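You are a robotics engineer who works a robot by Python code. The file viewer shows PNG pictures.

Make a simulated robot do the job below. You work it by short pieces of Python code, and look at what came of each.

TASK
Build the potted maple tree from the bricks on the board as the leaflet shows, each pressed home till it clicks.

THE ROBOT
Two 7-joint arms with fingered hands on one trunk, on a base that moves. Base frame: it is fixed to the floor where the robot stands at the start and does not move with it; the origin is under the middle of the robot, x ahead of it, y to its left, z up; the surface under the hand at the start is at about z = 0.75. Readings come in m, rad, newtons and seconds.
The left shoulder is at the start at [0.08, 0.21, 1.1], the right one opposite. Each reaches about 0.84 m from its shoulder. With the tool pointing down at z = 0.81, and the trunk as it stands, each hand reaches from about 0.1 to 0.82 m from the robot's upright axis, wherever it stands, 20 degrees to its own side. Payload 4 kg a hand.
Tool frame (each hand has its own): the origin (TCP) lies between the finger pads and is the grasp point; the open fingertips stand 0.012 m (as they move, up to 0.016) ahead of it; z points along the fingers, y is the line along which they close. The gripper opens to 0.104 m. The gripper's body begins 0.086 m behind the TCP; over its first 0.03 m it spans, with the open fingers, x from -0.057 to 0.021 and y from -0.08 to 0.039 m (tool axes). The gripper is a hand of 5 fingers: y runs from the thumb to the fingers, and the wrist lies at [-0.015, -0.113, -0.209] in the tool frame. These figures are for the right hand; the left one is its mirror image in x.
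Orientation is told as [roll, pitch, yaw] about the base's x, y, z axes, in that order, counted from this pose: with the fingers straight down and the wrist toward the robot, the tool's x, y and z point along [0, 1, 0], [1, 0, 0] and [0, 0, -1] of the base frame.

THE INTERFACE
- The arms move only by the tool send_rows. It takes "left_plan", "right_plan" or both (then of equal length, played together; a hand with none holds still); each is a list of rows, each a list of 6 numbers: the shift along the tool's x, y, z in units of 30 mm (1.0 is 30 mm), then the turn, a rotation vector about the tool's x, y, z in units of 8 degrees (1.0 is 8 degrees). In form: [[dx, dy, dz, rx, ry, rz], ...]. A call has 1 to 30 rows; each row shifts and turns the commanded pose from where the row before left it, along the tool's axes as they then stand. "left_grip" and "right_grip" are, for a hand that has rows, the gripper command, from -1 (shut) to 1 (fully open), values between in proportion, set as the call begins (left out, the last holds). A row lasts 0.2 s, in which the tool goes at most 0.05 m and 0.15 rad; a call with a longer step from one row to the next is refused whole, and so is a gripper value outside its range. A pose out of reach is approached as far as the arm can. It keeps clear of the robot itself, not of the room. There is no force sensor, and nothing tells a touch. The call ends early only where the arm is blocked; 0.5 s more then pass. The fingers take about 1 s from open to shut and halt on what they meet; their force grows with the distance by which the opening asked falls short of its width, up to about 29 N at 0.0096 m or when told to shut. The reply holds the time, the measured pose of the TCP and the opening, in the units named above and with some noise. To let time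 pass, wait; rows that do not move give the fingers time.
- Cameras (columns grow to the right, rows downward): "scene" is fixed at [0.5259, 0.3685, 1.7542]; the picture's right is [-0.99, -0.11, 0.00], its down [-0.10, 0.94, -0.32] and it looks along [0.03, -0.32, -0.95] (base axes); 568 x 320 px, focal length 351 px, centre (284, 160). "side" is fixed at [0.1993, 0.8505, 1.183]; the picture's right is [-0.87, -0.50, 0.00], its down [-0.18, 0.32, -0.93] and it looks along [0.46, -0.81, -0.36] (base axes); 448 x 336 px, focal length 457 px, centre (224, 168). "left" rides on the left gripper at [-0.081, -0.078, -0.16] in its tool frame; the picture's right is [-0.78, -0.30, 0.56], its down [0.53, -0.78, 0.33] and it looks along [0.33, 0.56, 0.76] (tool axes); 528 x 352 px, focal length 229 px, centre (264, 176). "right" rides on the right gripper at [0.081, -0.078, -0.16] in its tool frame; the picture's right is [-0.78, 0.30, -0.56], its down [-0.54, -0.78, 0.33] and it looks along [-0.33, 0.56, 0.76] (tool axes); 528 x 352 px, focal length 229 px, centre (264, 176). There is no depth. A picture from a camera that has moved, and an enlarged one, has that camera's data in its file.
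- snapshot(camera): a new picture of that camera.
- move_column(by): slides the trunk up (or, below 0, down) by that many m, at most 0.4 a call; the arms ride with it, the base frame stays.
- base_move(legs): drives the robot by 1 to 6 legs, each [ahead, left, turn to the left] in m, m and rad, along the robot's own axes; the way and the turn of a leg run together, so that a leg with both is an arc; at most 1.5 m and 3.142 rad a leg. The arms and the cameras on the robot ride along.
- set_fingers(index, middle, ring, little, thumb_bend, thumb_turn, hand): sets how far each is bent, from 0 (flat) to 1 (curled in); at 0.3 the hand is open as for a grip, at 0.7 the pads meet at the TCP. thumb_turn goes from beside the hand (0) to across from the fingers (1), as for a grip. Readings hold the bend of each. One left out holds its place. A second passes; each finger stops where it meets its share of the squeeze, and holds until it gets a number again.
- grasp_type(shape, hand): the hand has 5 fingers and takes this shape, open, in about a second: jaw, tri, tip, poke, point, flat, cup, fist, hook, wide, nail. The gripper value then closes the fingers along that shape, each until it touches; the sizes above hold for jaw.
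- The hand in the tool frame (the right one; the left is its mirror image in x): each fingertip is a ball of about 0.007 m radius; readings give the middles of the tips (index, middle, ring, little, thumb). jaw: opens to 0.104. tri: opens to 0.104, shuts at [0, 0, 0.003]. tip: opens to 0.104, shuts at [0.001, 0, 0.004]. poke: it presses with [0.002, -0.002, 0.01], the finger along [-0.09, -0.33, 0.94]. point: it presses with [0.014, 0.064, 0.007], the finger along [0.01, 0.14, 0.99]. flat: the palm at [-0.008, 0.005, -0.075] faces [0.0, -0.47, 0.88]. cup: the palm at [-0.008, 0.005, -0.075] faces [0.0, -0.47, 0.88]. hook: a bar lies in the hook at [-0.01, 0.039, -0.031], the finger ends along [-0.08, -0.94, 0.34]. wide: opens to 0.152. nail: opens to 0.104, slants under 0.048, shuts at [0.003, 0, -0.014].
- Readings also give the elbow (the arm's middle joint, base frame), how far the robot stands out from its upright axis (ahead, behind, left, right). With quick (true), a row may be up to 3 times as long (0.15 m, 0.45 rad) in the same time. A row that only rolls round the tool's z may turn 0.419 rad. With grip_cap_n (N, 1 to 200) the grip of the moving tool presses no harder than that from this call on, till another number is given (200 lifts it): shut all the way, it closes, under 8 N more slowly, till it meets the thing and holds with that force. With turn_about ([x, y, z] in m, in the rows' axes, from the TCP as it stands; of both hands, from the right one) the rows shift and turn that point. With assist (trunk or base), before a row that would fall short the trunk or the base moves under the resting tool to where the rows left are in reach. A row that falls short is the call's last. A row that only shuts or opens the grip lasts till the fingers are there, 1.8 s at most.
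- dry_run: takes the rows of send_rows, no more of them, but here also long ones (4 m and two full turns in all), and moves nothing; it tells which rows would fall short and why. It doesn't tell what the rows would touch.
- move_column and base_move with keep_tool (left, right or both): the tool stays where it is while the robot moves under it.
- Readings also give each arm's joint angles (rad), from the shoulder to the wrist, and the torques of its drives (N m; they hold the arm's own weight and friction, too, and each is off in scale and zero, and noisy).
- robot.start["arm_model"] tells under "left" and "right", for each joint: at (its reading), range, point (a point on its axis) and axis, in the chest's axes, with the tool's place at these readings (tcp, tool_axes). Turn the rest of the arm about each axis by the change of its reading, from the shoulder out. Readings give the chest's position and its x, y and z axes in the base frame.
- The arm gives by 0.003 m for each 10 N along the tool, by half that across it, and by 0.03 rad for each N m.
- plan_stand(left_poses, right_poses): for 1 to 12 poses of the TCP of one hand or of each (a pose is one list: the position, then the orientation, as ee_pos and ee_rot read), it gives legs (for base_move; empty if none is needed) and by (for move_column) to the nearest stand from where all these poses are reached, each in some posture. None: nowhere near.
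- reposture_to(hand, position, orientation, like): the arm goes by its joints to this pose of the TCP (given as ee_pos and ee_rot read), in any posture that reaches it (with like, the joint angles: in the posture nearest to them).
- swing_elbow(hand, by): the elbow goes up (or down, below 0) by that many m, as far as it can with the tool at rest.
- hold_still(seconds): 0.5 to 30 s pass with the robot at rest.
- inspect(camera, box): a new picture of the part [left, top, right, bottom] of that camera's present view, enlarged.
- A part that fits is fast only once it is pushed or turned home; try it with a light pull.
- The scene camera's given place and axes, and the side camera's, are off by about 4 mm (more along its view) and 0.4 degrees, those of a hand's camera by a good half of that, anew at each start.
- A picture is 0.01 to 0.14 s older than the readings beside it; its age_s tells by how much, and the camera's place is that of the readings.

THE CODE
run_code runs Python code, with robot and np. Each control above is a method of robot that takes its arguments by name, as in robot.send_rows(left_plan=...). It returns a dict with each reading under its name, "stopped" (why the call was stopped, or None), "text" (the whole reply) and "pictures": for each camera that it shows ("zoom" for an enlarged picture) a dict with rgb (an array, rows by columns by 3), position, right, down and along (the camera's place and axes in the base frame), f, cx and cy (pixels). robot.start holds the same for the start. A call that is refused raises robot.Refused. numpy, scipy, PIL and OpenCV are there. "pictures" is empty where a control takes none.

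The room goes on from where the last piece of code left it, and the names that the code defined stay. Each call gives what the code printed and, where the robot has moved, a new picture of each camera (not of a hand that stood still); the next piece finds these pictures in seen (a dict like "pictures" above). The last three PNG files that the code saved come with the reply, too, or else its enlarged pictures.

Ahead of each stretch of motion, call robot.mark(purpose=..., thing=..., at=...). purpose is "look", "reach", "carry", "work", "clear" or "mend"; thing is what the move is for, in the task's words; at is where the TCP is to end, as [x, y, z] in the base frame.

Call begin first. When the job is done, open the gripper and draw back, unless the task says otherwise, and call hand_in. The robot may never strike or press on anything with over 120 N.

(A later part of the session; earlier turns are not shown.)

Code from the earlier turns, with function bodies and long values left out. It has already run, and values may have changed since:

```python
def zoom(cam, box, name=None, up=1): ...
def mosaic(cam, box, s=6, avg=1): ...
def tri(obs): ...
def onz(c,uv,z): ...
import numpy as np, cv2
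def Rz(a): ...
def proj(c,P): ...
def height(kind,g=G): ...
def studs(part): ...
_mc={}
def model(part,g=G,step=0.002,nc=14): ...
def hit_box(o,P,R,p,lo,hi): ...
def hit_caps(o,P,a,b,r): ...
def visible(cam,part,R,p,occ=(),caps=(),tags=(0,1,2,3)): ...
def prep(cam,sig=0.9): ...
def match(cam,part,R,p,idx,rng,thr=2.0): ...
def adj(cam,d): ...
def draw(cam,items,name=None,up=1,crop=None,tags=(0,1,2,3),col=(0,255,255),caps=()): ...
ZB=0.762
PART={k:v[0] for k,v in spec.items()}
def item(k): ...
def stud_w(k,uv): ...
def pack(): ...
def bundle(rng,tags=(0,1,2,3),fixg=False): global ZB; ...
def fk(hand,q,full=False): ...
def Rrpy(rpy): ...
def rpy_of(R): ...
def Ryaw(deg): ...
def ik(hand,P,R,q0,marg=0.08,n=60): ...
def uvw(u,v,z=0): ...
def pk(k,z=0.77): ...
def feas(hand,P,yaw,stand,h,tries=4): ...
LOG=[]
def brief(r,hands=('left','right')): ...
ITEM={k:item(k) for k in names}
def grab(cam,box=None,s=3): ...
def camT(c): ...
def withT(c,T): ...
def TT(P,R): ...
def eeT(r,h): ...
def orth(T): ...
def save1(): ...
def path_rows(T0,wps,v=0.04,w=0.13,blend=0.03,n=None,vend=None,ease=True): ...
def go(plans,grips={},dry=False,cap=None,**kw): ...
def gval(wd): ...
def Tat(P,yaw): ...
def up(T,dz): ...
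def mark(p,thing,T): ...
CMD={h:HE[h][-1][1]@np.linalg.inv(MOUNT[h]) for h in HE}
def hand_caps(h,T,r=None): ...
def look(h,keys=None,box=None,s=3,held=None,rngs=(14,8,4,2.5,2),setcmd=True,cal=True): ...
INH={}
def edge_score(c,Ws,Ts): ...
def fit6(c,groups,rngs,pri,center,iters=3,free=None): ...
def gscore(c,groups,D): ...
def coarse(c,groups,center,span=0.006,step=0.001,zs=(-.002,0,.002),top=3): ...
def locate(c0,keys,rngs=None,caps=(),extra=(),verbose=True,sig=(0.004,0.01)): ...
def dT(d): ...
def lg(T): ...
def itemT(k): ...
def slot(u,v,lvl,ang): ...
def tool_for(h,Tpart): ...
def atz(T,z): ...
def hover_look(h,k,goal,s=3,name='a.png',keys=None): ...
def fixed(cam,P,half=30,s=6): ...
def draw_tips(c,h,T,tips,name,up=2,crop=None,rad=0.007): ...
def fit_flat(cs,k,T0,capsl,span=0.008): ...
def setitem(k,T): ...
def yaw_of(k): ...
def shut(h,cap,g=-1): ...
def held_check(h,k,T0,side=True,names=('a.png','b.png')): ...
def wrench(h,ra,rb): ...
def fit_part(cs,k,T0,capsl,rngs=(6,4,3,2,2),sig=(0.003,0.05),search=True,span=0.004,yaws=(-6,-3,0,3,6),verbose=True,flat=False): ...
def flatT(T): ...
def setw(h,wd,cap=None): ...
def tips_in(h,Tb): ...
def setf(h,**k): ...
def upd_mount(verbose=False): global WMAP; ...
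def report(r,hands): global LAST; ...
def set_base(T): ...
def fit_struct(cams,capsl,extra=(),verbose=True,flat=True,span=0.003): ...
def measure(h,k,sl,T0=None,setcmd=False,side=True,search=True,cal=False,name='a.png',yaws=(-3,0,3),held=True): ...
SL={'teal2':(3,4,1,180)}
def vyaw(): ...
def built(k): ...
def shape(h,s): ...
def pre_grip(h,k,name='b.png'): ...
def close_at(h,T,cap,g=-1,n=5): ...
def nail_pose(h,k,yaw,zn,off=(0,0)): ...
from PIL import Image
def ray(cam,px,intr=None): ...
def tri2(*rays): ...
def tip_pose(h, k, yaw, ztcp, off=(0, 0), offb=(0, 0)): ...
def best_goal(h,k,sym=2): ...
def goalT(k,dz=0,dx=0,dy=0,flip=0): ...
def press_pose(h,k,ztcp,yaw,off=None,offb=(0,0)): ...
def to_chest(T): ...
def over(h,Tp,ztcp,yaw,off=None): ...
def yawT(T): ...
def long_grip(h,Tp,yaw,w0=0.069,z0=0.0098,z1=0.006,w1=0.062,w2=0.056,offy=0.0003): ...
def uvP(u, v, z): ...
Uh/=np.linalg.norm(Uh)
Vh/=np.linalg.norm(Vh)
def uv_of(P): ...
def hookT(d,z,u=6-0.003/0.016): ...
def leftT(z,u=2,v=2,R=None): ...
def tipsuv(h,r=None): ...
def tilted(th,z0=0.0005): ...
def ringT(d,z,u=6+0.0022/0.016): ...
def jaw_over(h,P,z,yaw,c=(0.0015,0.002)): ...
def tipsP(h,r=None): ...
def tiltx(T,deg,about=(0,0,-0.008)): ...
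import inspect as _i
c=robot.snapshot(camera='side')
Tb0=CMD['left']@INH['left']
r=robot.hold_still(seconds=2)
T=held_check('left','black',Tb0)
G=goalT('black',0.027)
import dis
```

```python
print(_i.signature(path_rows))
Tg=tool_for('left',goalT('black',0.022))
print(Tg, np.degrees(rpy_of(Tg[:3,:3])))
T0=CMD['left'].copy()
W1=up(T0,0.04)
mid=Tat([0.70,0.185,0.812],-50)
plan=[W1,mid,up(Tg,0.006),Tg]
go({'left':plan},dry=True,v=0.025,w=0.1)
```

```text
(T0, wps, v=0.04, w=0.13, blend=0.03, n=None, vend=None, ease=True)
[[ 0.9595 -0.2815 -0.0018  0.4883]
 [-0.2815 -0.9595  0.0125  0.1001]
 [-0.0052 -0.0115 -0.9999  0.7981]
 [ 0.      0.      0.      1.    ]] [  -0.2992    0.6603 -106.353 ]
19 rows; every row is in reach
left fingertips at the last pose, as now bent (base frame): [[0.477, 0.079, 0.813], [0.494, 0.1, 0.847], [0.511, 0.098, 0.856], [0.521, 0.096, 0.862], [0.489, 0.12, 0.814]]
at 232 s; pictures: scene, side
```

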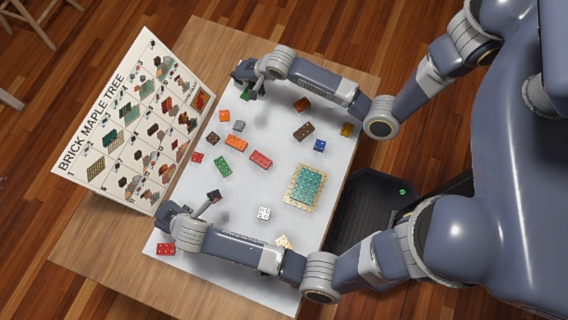

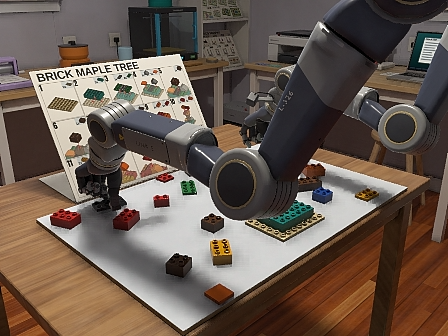

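```python
del ITEM['black']
mark('carry','black 2x4 plate',Tg)
r=go({'left':plan},v=0.025,w=0.1)
Tp=measure('left','black',SL['black'],setcmd=True)
```

```text
left t 236.1 stopped None pos [0.4883 0.0965 0.7969] err mm [ 0.1 -3.6 -1.2] rot err [-0.2 -0.1  0.2] w 0.0272 chest z 1.199 elbow [0.2639, 0.2899, 0.8969]
Traceback (most recent call last):
  File "code123", line 4, in <module>
    Tp=measure('left','black',SL['black'],setcmd=True)
  File "code46", line 33, in measure
    cf=look(h,held=k if held else None,keys=loose if len(loose)>7 else None,setcmd=setcmd,cal=cal)
  File "code16", line 20, in look
    cf=locate(withT(c,T),keys or [k for k in ITEM if k!=held],caps=caps,extra=extra,rngs=rngs)
IndexError: only integers, slices (`:`), ellipsis (`...`), numpy.newaxis (`None`) and integer or boolean arrays are valid indices
at 236 s; pictures: scene, left, side, 2462_zoom.png, 2463_zoom.png, 2464_zoom.png
```

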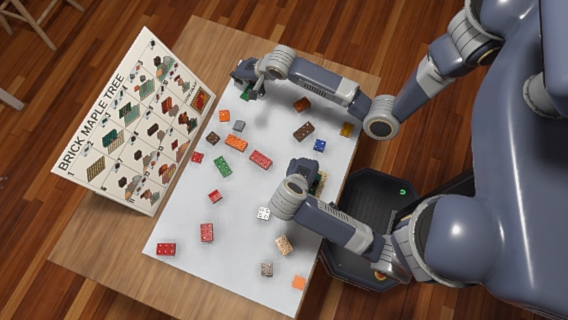

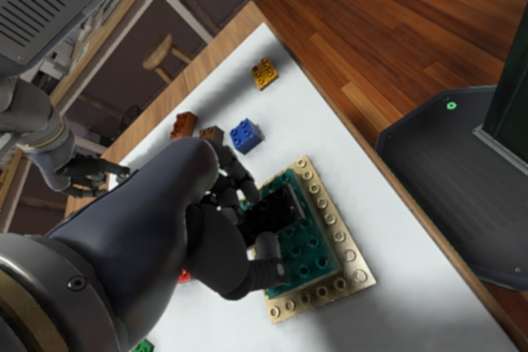

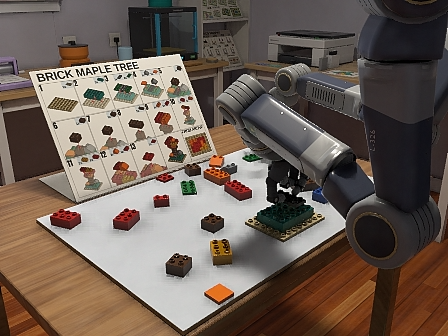

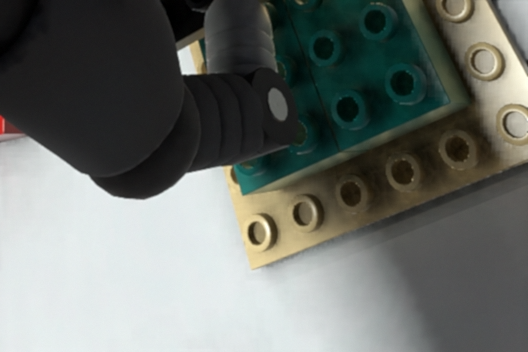

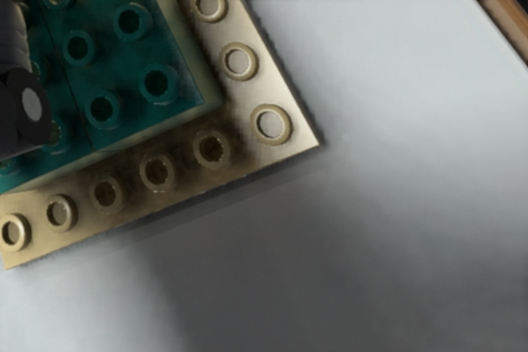

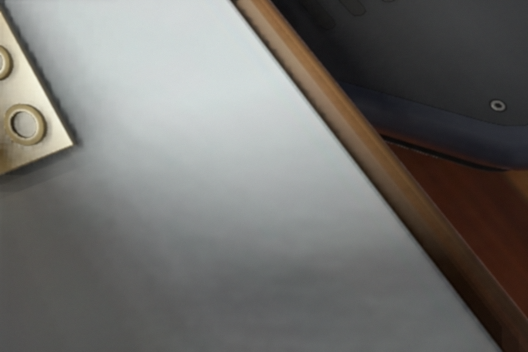

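```python
import traceback
try:
    Tp=measure('left','black',SL['black'],setcmd=True)
except Exception:
    print(traceback.format_exc())
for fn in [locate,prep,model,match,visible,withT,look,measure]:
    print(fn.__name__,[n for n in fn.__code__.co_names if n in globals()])
```

```text
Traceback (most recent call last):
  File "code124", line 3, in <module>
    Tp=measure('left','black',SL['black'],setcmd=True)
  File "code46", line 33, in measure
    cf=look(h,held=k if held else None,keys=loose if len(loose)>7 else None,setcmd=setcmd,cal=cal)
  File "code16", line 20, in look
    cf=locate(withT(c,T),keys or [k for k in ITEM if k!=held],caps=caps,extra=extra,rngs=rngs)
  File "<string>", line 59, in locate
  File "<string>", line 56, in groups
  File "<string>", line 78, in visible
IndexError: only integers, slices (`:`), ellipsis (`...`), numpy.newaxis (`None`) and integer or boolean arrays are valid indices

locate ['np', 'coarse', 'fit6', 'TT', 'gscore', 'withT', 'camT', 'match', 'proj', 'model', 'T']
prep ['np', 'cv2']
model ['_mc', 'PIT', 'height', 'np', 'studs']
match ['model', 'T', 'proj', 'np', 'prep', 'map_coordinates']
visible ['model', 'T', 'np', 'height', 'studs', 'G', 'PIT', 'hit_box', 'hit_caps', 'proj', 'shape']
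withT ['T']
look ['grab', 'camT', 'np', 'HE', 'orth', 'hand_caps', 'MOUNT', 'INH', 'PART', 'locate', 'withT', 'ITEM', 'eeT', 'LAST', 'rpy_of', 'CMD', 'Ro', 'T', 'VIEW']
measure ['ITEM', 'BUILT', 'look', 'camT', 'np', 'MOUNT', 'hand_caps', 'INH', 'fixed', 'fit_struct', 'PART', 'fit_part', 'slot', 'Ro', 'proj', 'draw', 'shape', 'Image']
at 236 s; pictures: 2476_zoom.png, 2477_zoom.png, 2478_zoom.png
```

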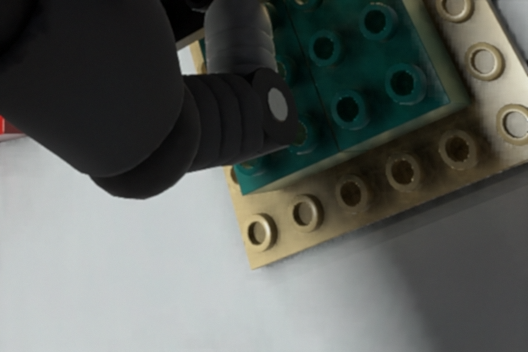

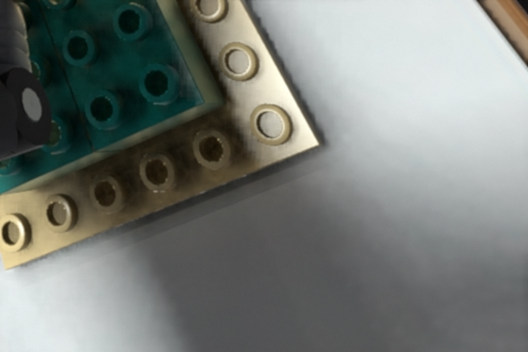

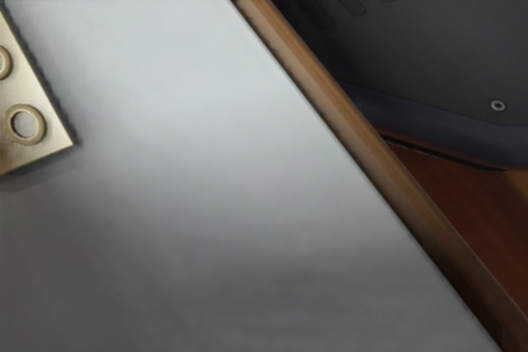

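```python
import types
for n,fn in list(globals().items()):
    if isinstance(fn,types.FunctionType):
        def walk(co):
            yield co
            for k in co.co_consts:
                if isinstance(k,types.CodeType): yield from walk(k)
        for co in walk(fn.__code__):
            ins=list(dis.get_instructions(co))
            for i,x in enumerate(ins):
                if x.opname=='LOAD_GLOBAL' and x.argval=='G':
                    print(n,co.co_name,[y.argval for y in ins[i+1:i+4]])
print(list(_mc.keys()))
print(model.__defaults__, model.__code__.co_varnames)
dis.dis(height)
```

```text
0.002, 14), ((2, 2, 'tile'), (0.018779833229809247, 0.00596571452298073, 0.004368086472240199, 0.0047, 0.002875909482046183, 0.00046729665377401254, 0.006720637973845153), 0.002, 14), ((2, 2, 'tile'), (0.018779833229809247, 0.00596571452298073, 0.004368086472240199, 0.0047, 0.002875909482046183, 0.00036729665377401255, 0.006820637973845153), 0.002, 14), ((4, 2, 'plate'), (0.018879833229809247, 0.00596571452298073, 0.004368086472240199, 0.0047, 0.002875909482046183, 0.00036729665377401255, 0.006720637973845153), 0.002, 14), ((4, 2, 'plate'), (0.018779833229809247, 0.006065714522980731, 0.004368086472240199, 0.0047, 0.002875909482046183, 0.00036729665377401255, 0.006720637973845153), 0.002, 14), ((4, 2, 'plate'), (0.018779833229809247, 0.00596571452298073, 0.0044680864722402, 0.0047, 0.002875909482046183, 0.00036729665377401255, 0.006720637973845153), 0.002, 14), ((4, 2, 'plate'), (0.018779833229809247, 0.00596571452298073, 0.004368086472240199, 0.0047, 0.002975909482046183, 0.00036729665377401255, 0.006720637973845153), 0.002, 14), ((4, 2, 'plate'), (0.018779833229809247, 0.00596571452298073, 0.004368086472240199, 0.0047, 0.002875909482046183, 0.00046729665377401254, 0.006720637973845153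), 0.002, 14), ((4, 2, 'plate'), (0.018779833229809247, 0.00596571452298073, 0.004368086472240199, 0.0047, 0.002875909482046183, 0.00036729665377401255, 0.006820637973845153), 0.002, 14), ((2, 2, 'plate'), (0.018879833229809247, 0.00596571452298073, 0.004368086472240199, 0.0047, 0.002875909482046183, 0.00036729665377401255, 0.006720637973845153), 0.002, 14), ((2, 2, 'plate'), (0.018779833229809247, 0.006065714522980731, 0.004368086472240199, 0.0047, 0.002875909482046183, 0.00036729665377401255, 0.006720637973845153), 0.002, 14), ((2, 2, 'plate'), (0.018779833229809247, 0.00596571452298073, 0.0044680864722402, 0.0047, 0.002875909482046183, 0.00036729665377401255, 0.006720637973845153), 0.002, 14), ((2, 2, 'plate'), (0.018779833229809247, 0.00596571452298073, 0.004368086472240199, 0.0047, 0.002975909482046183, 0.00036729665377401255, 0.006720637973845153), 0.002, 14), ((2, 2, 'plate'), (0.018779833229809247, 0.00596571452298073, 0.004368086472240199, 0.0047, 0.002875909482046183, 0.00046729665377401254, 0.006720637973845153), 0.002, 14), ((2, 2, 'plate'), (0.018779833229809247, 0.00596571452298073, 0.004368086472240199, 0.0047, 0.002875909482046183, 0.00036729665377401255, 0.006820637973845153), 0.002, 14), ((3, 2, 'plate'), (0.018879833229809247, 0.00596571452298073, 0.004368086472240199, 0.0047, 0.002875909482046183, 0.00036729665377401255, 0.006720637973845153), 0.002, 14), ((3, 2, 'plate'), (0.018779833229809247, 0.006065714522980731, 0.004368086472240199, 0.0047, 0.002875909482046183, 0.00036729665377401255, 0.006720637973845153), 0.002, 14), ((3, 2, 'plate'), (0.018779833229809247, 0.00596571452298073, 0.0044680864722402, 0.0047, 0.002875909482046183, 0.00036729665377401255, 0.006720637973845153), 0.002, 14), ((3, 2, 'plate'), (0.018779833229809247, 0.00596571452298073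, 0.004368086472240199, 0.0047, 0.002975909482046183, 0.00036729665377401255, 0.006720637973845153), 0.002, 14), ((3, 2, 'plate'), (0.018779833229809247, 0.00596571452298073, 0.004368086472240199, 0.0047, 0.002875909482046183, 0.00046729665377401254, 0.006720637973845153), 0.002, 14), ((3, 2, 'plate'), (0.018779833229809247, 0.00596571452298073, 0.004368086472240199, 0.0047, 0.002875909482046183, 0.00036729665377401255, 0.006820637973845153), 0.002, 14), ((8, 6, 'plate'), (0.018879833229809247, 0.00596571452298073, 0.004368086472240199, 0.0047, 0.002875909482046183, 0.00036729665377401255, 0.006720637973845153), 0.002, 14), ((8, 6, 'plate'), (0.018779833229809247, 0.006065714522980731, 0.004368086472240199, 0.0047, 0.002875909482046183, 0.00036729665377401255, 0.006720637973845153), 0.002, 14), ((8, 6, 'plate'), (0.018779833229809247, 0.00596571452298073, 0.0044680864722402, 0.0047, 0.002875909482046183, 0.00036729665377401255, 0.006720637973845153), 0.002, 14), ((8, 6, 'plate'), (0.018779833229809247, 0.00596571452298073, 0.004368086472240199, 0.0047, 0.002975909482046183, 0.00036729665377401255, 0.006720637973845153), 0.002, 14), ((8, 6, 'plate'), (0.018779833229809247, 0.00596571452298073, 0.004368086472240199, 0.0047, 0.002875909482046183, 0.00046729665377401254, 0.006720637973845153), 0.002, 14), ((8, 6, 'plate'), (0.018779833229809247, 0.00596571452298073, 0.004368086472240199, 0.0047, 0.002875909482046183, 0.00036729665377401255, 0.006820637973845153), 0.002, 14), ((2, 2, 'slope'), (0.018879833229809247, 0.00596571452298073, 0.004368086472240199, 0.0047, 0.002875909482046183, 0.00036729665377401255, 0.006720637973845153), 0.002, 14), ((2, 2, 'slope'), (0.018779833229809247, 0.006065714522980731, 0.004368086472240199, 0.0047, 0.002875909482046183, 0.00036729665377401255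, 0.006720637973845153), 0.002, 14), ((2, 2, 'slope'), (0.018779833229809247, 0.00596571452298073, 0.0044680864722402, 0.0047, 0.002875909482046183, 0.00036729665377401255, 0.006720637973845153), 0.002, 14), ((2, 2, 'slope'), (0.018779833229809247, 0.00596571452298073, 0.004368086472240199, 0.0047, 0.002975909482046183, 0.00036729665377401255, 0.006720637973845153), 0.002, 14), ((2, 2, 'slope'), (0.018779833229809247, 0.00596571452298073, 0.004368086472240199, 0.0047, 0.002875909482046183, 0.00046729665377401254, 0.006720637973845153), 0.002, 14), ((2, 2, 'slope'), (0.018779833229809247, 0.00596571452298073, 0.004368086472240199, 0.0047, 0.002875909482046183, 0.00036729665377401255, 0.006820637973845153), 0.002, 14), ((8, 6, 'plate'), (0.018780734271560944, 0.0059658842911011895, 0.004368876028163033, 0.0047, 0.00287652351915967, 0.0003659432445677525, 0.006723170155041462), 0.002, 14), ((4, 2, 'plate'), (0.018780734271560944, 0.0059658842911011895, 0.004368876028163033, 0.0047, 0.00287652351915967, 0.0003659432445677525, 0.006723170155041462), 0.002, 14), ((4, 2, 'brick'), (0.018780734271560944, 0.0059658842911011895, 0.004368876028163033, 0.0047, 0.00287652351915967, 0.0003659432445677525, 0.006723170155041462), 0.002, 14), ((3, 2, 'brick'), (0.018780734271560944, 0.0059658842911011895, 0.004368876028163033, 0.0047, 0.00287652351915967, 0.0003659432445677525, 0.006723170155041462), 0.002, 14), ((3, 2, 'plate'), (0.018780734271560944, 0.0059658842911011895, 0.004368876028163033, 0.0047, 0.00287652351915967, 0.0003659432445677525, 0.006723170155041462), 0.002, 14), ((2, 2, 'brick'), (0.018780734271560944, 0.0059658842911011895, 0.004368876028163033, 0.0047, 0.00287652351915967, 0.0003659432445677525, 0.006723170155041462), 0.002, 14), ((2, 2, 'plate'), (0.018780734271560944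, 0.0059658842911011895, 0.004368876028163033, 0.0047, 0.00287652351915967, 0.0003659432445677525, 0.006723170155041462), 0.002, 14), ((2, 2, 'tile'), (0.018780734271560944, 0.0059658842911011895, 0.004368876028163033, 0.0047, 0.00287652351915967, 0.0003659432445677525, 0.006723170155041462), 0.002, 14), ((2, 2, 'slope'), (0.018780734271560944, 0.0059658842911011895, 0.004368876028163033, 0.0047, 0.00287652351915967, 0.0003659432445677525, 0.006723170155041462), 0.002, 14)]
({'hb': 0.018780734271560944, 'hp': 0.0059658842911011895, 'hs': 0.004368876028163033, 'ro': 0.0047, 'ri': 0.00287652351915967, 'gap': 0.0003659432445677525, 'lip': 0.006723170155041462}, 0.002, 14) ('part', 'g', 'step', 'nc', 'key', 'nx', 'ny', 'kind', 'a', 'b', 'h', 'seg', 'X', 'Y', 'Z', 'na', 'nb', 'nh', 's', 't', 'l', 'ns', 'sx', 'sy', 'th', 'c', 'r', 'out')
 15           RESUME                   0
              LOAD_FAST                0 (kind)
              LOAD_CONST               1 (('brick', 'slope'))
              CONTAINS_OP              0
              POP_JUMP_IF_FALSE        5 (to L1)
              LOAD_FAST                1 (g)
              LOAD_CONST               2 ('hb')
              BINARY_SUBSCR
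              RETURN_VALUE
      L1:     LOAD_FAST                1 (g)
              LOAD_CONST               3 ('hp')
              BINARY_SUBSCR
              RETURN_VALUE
at 236 s; pictures: none, as the robot has not moved
```

```python
G=model.__defaults__[0]
used=set()
for n_,fn in list(globals().items()):
    if isinstance(fn,types.FunctionType):
        for co in walk(fn.__code__):
            for x in dis.get_instructions(co):
                if x.opname=='LOAD_GLOBAL' and x.argval in globals() and not callable(globals()[x.argval]): used.add(x.argval)
print(sorted(used))
Tp=measure('left','black',SL['black'],setcmd=True)
```

```text
['AM', 'BC', 'BUILT', 'CA', 'CAMS', 'CMD', 'CP', 'D0', 'G', 'HE', 'INH', 'ITEM', 'Image', 'LAST', 'LOG', 'MG0', 'MOUNT', 'PART', 'PIT', 'POSE', 'R0', 'RL', 'Rh', 'Rh2', 'SIG', 'SL', 'TH', 'Uh', 'VIEW', 'Vh', 'WMAP', 'ZB', '_mc', 'cv2', 'gk', 'mid', 'ms', 'names', 'np', 'ring', 'rng_', 'robot', 'types']
locate n 381 med 0.56 score 23.3 shift mm [ 1.5 -0.2 -0.8] poor {}
 tool by vision [0.4876 0.0956 0.796 ] [  -0.16    0.63 -106.29] vs cmd mm [-0.68 -4.54 -2.1 ] [-0.06 -0.12  0.06]
 base n 1777 med 0.34 score 19.1 moved mm [ 0.07 -0.31  0.  ] deg [0. 0. 0.]
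 part black n 236 med 0.32 score 17.8 vs guess mm [-0.15  0.01 -0.19] deg [0.36 0.38 0.01] sd/px [0.05 0.09 0.13]
 => part in goal frame mm [ 0.32 -4.31 19.7 ] deg [0.21 0.33 0.07] in hand [-1.7 -1.4 -5.5]
at 236 s; pictures: a.png
```

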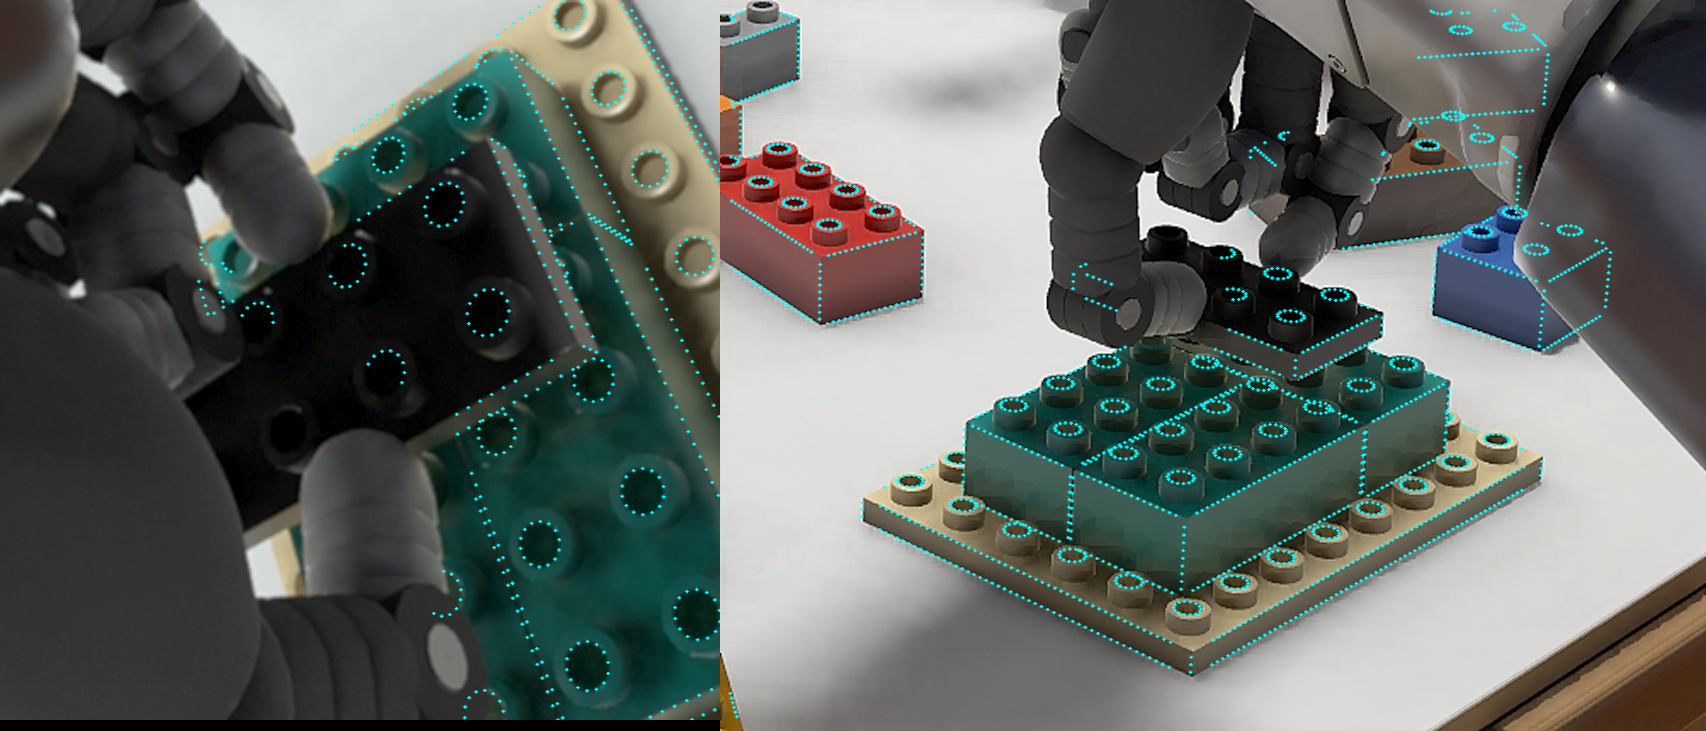

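```python
for n_,fn in list(globals().items()):
    if isinstance(fn,types.FunctionType):
        for co in walk(fn.__code__):
            for x in dis.get_instructions(co):
                if x.opname=='LOAD_GLOBAL' and x.argval in ('mid','names','ring','ms','gk'): print(n_,x.argval)
Tg=tool_for('left',goalT('black',0.0065))
mark('carry','black 2x4 plate',Tg)
r=go({'left':[Tg]},v=0.006)
Tp=measure('left','black',SL['black'],setcmd=True)
```

```text
stud_w ms
pack names
pack gk
bundle names
bundle names
bundle gk
bundle names
bundle gk
bundle gk
bundle gk
bundle names
bundle gk
bundle gk
bundle gk
bundle gk
bundle gk
bundle gk
bundle gk
bundle names
hookT mid
ringT ring
left t 237.2 stopped None pos [0.4897 0.1026 0.7821] err mm [ 1.2  2.8 -0.8] rot err [ 0.2 -0.1  0.2] w 0.0272 chest z 1.199 elbow [0.2532, 0.2811, 0.899]
locate n 374 med 0.5 score 23.0 shift mm [0.7 0.4 0.7] poor {}
 tool by vision [0.4885 0.1019 0.7819] [   0.23    0.87 -106.19] vs cmd mm [-0.04  2.09 -0.96] [ 0.41 -0.19  0.16]
 base n 1503 med 0.5 score 18.3 moved mm [-0.09  0.44  0.  ] deg [0.   0.   0.05]
 part black n 238 med 0.34 score 16.3 vs guess mm [ 0.03 -0.4  -0.56] deg [-0.03  0.28 -0.34] sd/px [0.05 0.1  0.12]
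 => part in goal frame mm [-0.29  1.17  4.98] deg [ 0.34  0.2  -0.23] in hand [-1.5 -1.  -4.9]
at 237 s; pictures: scene, left, side, a.png
```

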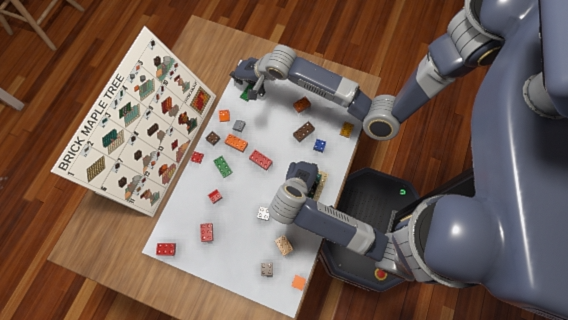

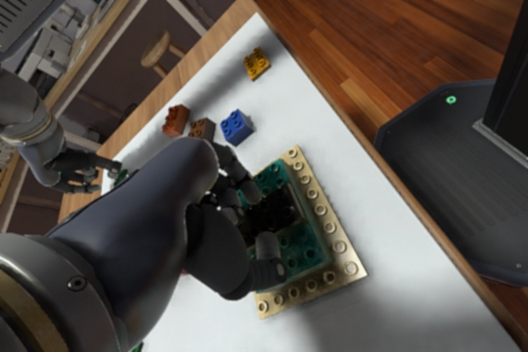

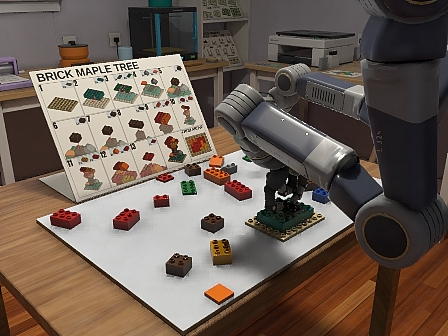

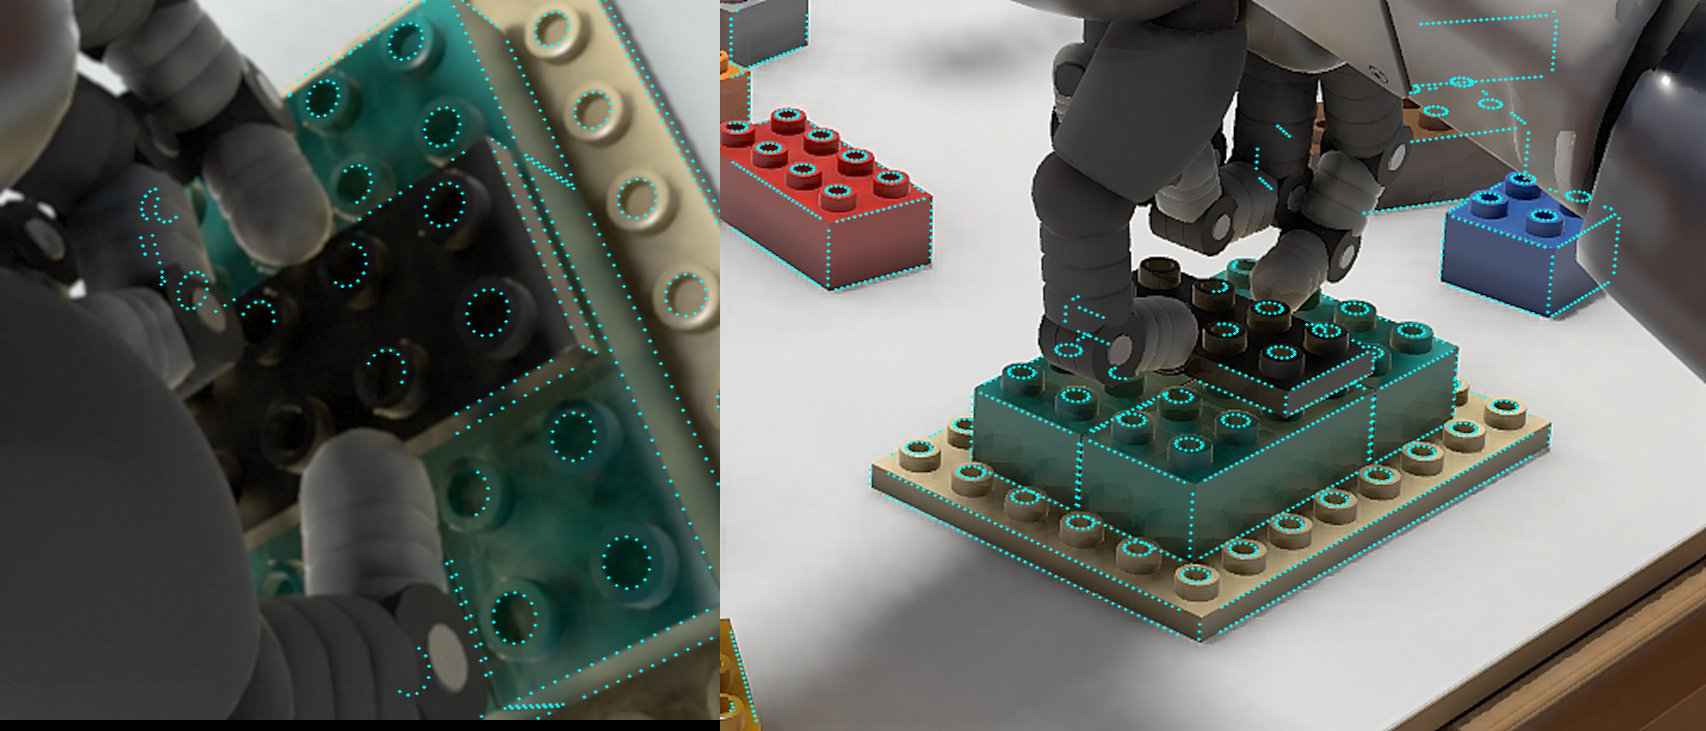

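```python
Tg1=tool_for('left',goalT('black',0.0050)); Tg=tool_for('left',goalT('black',0.0032))
r=go({'left':[Tg1,Tg]},v=0.001,blend=0.0005)
Tp=measure('left','black',SL['black'],setcmd=False)
```

```text
left t 238.3 stopped None pos [0.4882 0.1006 0.7805] err mm [-0.2 -0.   0.4] rot err [-0.3  0.1  0.2] w 0.0273 chest z 1.199 elbow [0.2545, 0.2794, 0.9014]
locate n 362 med 0.49 score 22.9 shift mm [1.6 0.4 0.8] poor {}
 tool by vision [0.4881 0.1005 0.7807] [   0.37    0.38 -105.63] vs cmd mm [-0.36 -0.12  0.62] [-0.13  0.1   0.33]
 base n 1497 med 0.54 score 18.4 moved mm [-0.14 -0.16  0.  ] deg [0.   0.   0.07]
 part black n 235 med 0.29 score 16.4 vs guess mm [-0.16  0.22  0.27] deg [ 0.23  0.38 -0.17] sd/px [0.05 0.1  0.13]
 => part in goal frame mm [-0.43  0.15  4.09] deg [-0.03  0.49  0.08] in hand [-1.7 -1.2 -5.2]
at 238 s; pictures: scene, side, a.png
```

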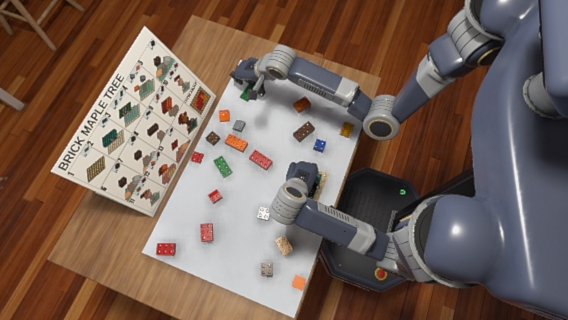

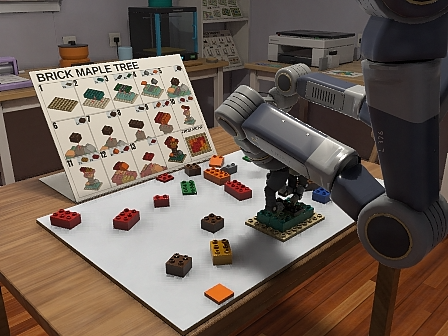

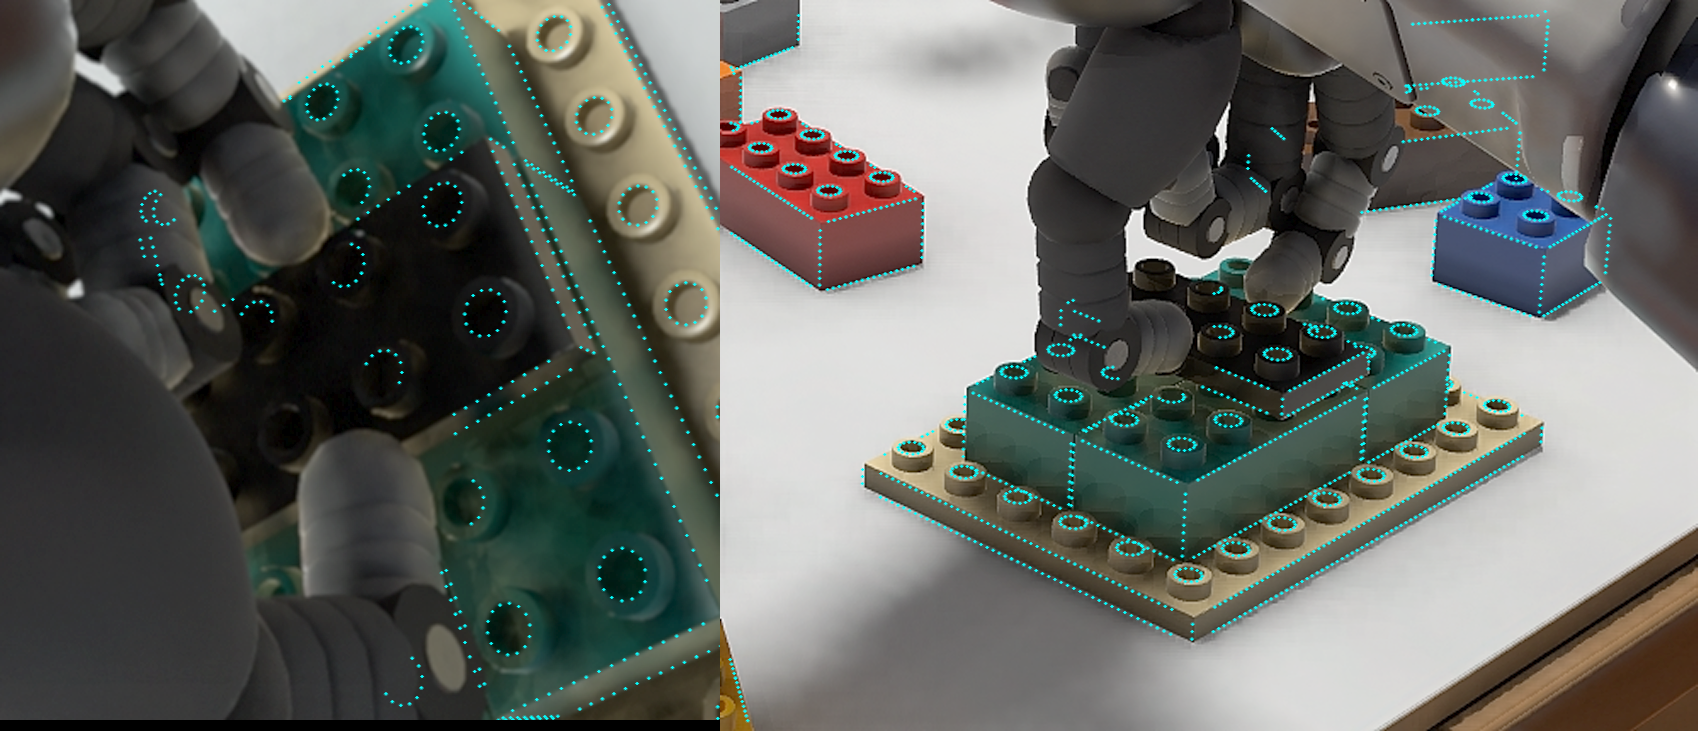

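```python
Tg=CMD['left'].copy(); Tg[:3,3]+=0.0004*Vh+np.array([0,0,-0.001])
print(Vh,Uh)
r=go({'left':[Tg]},v=0.001)
mark('clear','black 2x4 plate',Tg)
r=setw('left',0.040)
Tp=measure('left','black',SL['black'],T0=goalT('black',0.0036),held=False)
```

```text
[ 0.9693 -0.246   0.    ] [-0.246  -0.9693  0.    ]
left t 238.8 stopped None pos [0.4881 0.1006 0.78  ] err mm [-0.7  0.1  0.9] rot err [-0.3  0.1  0.2] w 0.0273 chest z 1.1991 elbow [0.2545, 0.2794, 0.9014]
left t 240.0 stopped None pos [0.4888 0.1011 0.778 ] err mm [-0.   0.6 -1.1] rot err [-0.3  0.1  0.2] w 0.0407 chest z 1.199 elbow [0.2545, 0.2794, 0.9014]
[[-0.0007, 0.0268, -0.0136], [0.009, -0.0035, -0.0473], [-0.0007, -0.0276, -0.0153]] [0.65, 0.93, 0.95, 0.96, 0.43, 1.0] [0.6, 1.74, -1.32, 7.77, 0.71, 0.12, 0.07]
locate n 375 med 0.54 score 23.0 shift mm [ 0.5  1.8 -1.3] poor {}
 tool by vision [0.488  0.0999 0.7791] [   0.36    0.34 -105.72] vs cmd mm [-0.82 -0.65 -0.04] [-0.16  0.12  0.23]
 base n 1482 med 0.41 score 18.6 moved mm [ 0.05 -0.27  0.  ] deg [ 0.    0.   -0.08]
 part black n 279 med 0.35 score 17.4 vs guess mm [-0.25 -0.04  0.25] deg [-0.34  0.4  -0.01] sd/px [0.05 0.09 0.11]
 => part in goal frame mm [-0.35  0.13  3.85] deg [-0.44  0.29  0.06] in hand [-1.6 -1.5 -6.6]
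at 240 s; pictures: scene, left, side, a.png
```

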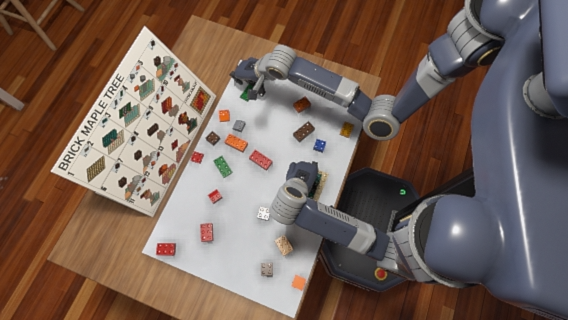

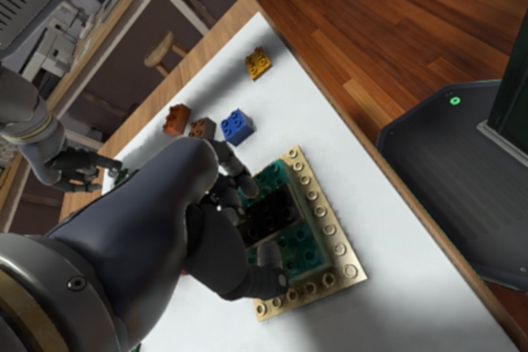

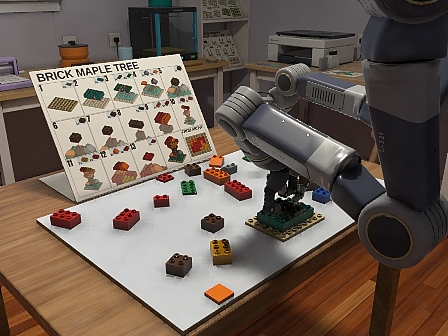

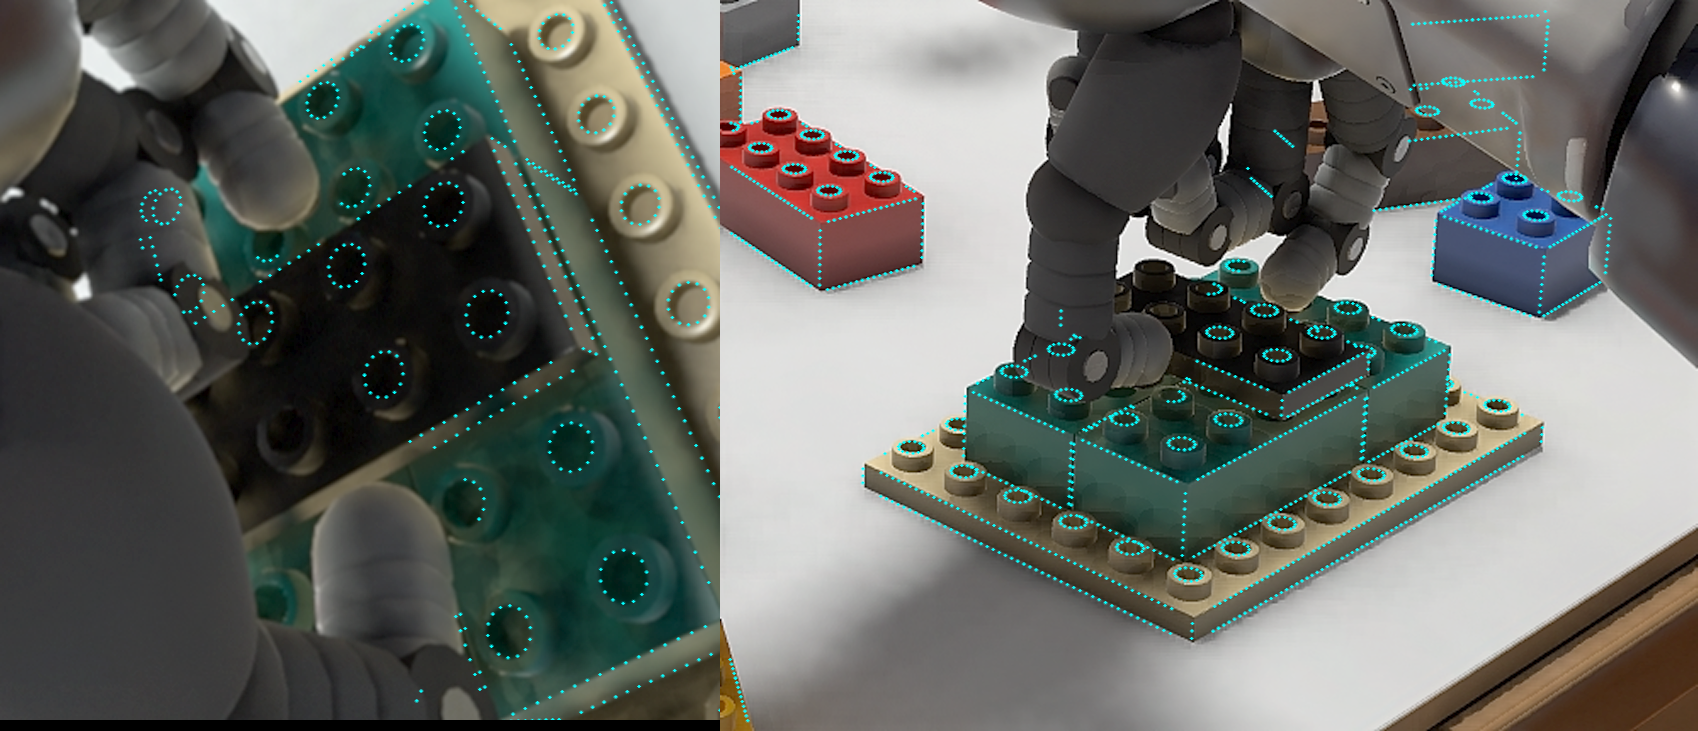

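```python
print(len(LOG), type(LOG[-1]))
for e in LOG[-22:]:
    try:
        if isinstance(e,dict):
            print(e.get('clock'), e.get('left_gripper_width'), e.get('left_ee_pos'), e.get('left_fingertips')[0], e.get('left_fingertips')[4], e.get('left_bend'))
        else: print(str(e)[:300])
    except Exception as ex: print(ex)
print(jaw_over('left',[0.5,0.1,0],0.8,-106.4))
look('right')
pre_grip('right','green1')
```

```text
138 <class 'dict'>
207.9 0.0422 [0.8428, 0.2114, 0.7764] [-0.0006, 0.029, -0.0143] [-0.0004, -0.0291, -0.015] [0.63, 0.93, 0.95, 0.96, 0.41, 1.0]
209.4 0.0425 [0.8425, 0.2093, 0.7516] [-0.0006, 0.029, -0.0143] [-0.0004, -0.0291, -0.015] [0.63, 0.93, 0.95, 0.96, 0.41, 1.0]
211.1 0.0233 [0.8413, 0.2116, 0.7544] [-0.0031, 0.0132, -0.0136] [-0.0024, -0.0261, -0.0147] [0.73, 0.94, 0.95, 0.97, 0.45, 1.0]
212.3 0.0018 [0.8416, 0.2092, 0.7769] [-0.0039, 0.0048, -0.0125] [-0.0017, -0.0126, -0.0153] [0.76, 0.93, 0.95, 0.96, 0.5, 1.0]
213.8 0.0001 [0.821, 0.2048, 0.7966] [-0.0043, 0.004, -0.014] [-0.0026, -0.0075, -0.0145] [0.76, 0.99, 1.0, 1.0, 0.5, 1.0]
215.7 0.0408 [0.8306, 0.2166, 0.7644] [-0.0018, 0.0271, -0.0132] [-0.002, -0.0279, -0.0147] [0.64, 0.93, 0.95, 0.96, 0.43, 1.0]
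216.9 0.0417 [0.8282, 0.2167, 0.7515] [-0.0012, 0.0283, -0.0144] [-0.002, -0.0279, -0.0147] [0.64, 0.93, 0.95, 0.96, 0.43, 1.0]
217.6 0.0332 [0.8324, 0.2176, 0.7511] [-0.0019, 0.0223, -0.015] [-0.0016, -0.0239, -0.0141] [0.71, 0.93, 0.95, 0.96, 0.47, 1.0]
218.3 0.0252 [0.832, 0.2177, 0.7508] [-0.003, 0.0184, -0.0145] [-0.0018, -0.021, -0.0161] [0.72, 0.93, 0.95, 0.96, 0.5, 1.0]
219.8 0.0205 [0.8298, 0.2168, 0.7638] [-0.0028, 0.0176, -0.0142] [-0.0029, -0.0181, -0.0154] [0.72, 0.93, 0.95, 0.96, 0.5, 1.0]
223.1 0.0206 [0.8299, 0.2168, 0.7589] [-0.0024, 0.0173, -0.0135] [-0.0036, -0.019, -0.0159] [0.72, 0.93, 0.95, 0.96, 0.5, 1.0]
224.2 0.0404 [0.8307, 0.2165, 0.7667] [-0.0009, 0.0271, -0.0129] [-0.0022, -0.0281, -0.0139] [0.64, 0.93, 0.95, 0.96, 0.43, 1.0]
225.6 0.0377 [0.8263, 0.2274, 0.7637] [-0.0025, 0.0265, -0.0137] [-0.0008, -0.0271, -0.0151] [0.66, 0.93, 0.95, 0.96, 0.45, 1.0]
226.8 0.0388 [0.8273, 0.2277, 0.7498] [-0.0025, 0.0265, -0.0137] [-0.0009, -0.0279, -0.0157] [0.66, 0.93, 0.95, 0.96, 0.45, 1.0]
227.9 0.0345 [0.8281, 0.227, 0.7513] [-0.0028, 0.0231, -0.0149] [-0.0006, -0.0228, -0.0158] [0.7, 0.95, 0.97, 0.98, 0.48, 1.0]
228.8 0.028 [0.8264, 0.2248, 0.7512] [-0.0025, 0.0217, -0.0148] [-0.0033, -0.0197, -0.0157] [0.71, 1.0, 1.0, 1.0, 0.5, 1.0]
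230.0 0.0272 [0.8251, 0.2269, 0.7622] [-0.0014, 0.0201, -0.0133] [-0.0027, -0.0213, -0.0147] [0.71, 0.94, 0.96, 0.97, 0.5, 1.0]
236.1 0.0272 [0.4855, 0.0975, 0.8004] [-0.0014, 0.0201, -0.0133] [-0.0027, -0.0213, -0.0147] [0.71, 0.94, 0.96, 0.97, 0.5, 1.0]
237.2 0.0272 [0.4869, 0.1036, 0.7856] [-0.0014, 0.0201, -0.0133] [-0.0027, -0.0213, -0.0147] [0.71, 0.94, 0.96, 0.97, 0.5, 1.0]
238.3 0.0273 [0.4854, 0.1016, 0.784] [-0.0014, 0.0201, -0.0133] [-0.0027, -0.0213, -0.0147] [0.71, 0.94, 0.96, 0.97, 0.5, 1.0]
238.8 0.0273 [0.4853, 0.1016, 0.7835] [-0.0014, 0.0201, -0.0133] [-0.0027, -0.0213, -0.0147] [0.71, 0.94, 0.96, 0.97, 0.5, 1.0]
240.0 0.0407 [0.486, 0.1021, 0.7815] [-0.0007, 0.0268, -0.0136] [-0.0007, -0.0276, -0.0153] [0.65, 0.93, 0.95, 0.96, 0.43, 1.0]
[[ 0.9593 -0.2823  0.      0.4991]
 [-0.2823 -0.9593  0.      0.1023]
 [ 0.      0.     -1.      0.8   ]
 [ 0.      0.      0.      1.    ]]
locate n 610 med 0.22 score 21.9 shift mm [1.2 2.5 0.2] poor {'orange24': 0.81}
 tool by vision [ 0.6947 -0.1962  0.7711] [  0.08   0.25 -25.17] vs cmd mm [-0.19 -0.36 -0.04] [ 0.02 -0.01  0.  ]
locate n 431 med 0.33 score 21.5 shift mm [0.9 2.1 0.4] poor {'orange24': 0.81}
 tool by vision [ 0.6947 -0.1962  0.7711] [  0.08   0.26 -25.16] vs cmd mm [ 0.01 -0.01  0.01] [-0.    0.01  0.01]
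 part green1 n 273 med 0.19 score 16.9 vs guess mm [ 0.01 -0.04  0.  ] deg [ 0.   -0.    0.03] sd/px [0.04 0.04 0.  ]
 part in hand mm [ 3.  -0.4 14.8]
 tips in part frame mm [[-2.6, -29.4, 28.5], [-12.6, 3.3, 61.9], [-2.4, 28.2, 29.7]]
at 240 s; pictures: 2586_zoom.png, 2587_zoom.png, 2590_zoom.png
```

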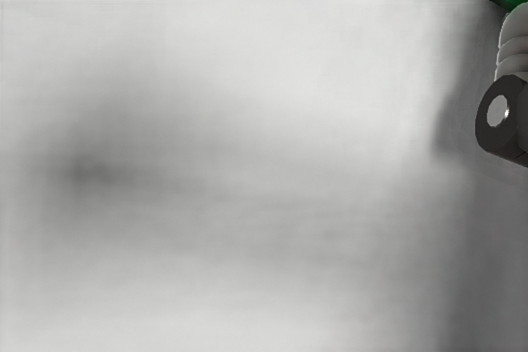

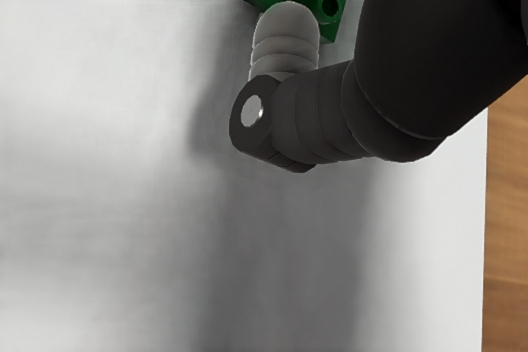

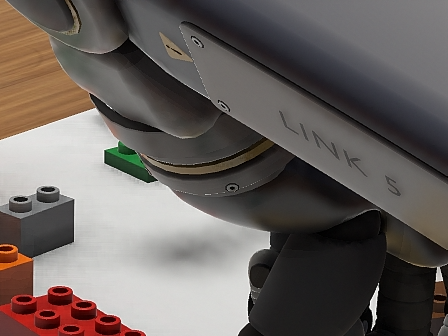

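```python
def topz(k):
    Tg=goalT(k); return Tg[2,3]+(0.0192 if PART[k][2] in('brick','slope') else 0.0064)
Pk=goalT('black')[:3,3]; tz=topz('black'); yw=vyaw()-90
Ta=jaw_over('left',Pk,tz+0.034,yw)
mark('work','black 2x4 plate',jaw_over('left',Pk,tz+0.0045,yw))
r=go({'left':[Ta]},v=0.02)
r=shape('left','jaw')
r=go({'left':[jaw_over('left',Pk,tz+0.024,yw)]},grips={'left':gval(0.004)},cap=200,n=5)
print(r['left_fingertips'])
r0_=r
r=go({'left':[jaw_over('left',Pk,tz+0.0045,yw)]},v=0.005)
print(wrench('left',r0_,r))
Tp=measure('left','black',SL['black'],T0=goalT('black',0.001),held=False)
```

```text
left t 241.3 stopped None pos [0.4873 0.1054 0.8229] err mm [1.1 1.5 0.6] rot err [-0.4 -0.1  0.2] w 0.0404 chest z 1.199 elbow [0.2736, 0.291, 0.8971]
left t 242.2 stopped None pos [0.4872 0.1052 0.8225] err mm [1.  1.3 0.2] rot err [-0.4 -0.1  0.1] w 0.1006 chest z 1.199 elbow [0.2736, 0.291, 0.8971]
left t 243.7 stopped None pos [0.4867 0.1042 0.8129] err mm [0.5 0.3 0.6] rot err [-0.4 -0.1  0.3] w 0.0742 chest z 1.199 elbow [0.2655, 0.2871, 0.8997]
[[-0.0057, 0.0564, 0.0041], [0.0114, 0.0405, 0.004], [0.0263, 0.0378, -0.0004], [0.0423, 0.0272, -0.0119], [0.0005, -0.0396, 0.0035]]
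left t 245.4 stopped None pos [0.4871 0.1031 0.7957] err mm [ 0.9 -0.8  2.9] rot err [-0.7 -0.3  0.1] w 0.0478 chest z 1.199 elbow [0.2556, 0.2802, 0.8986]
(array([ 0.22  ,  0.4302, -6.6643]), array([ 0.33,  0.58,  0.18, -0.53,  0.1 ,  0.02,  0.06]))
locate n 296 med 0.44 score 22.8 shift mm [ 2.3  1.4 -1.7] poor {}
 tool by vision [0.4858 0.1019 0.7942] [   0.36   -0.72 -106.35] vs cmd mm [-0.4  -1.97  1.47] [-0.79 -0.14  0.01]
 base n 1517 med 0.36 score 19.0 moved mm [0.09 0.71 0.  ] deg [ 0.   -0.    0.06]
 part black n 263 med 0.38 score 18.5 vs guess mm [-0.07  1.38  2.81] deg [1.51 0.23 0.18] sd/px [0.06 0.1  0.1 ]
 => part in goal frame mm [-0.34  0.6   3.81] deg [1.38 0.65 0.12] in hand [ 0.8 -1.4  8.5]
at 249 s; pictures: scene, left, side, a.png
```

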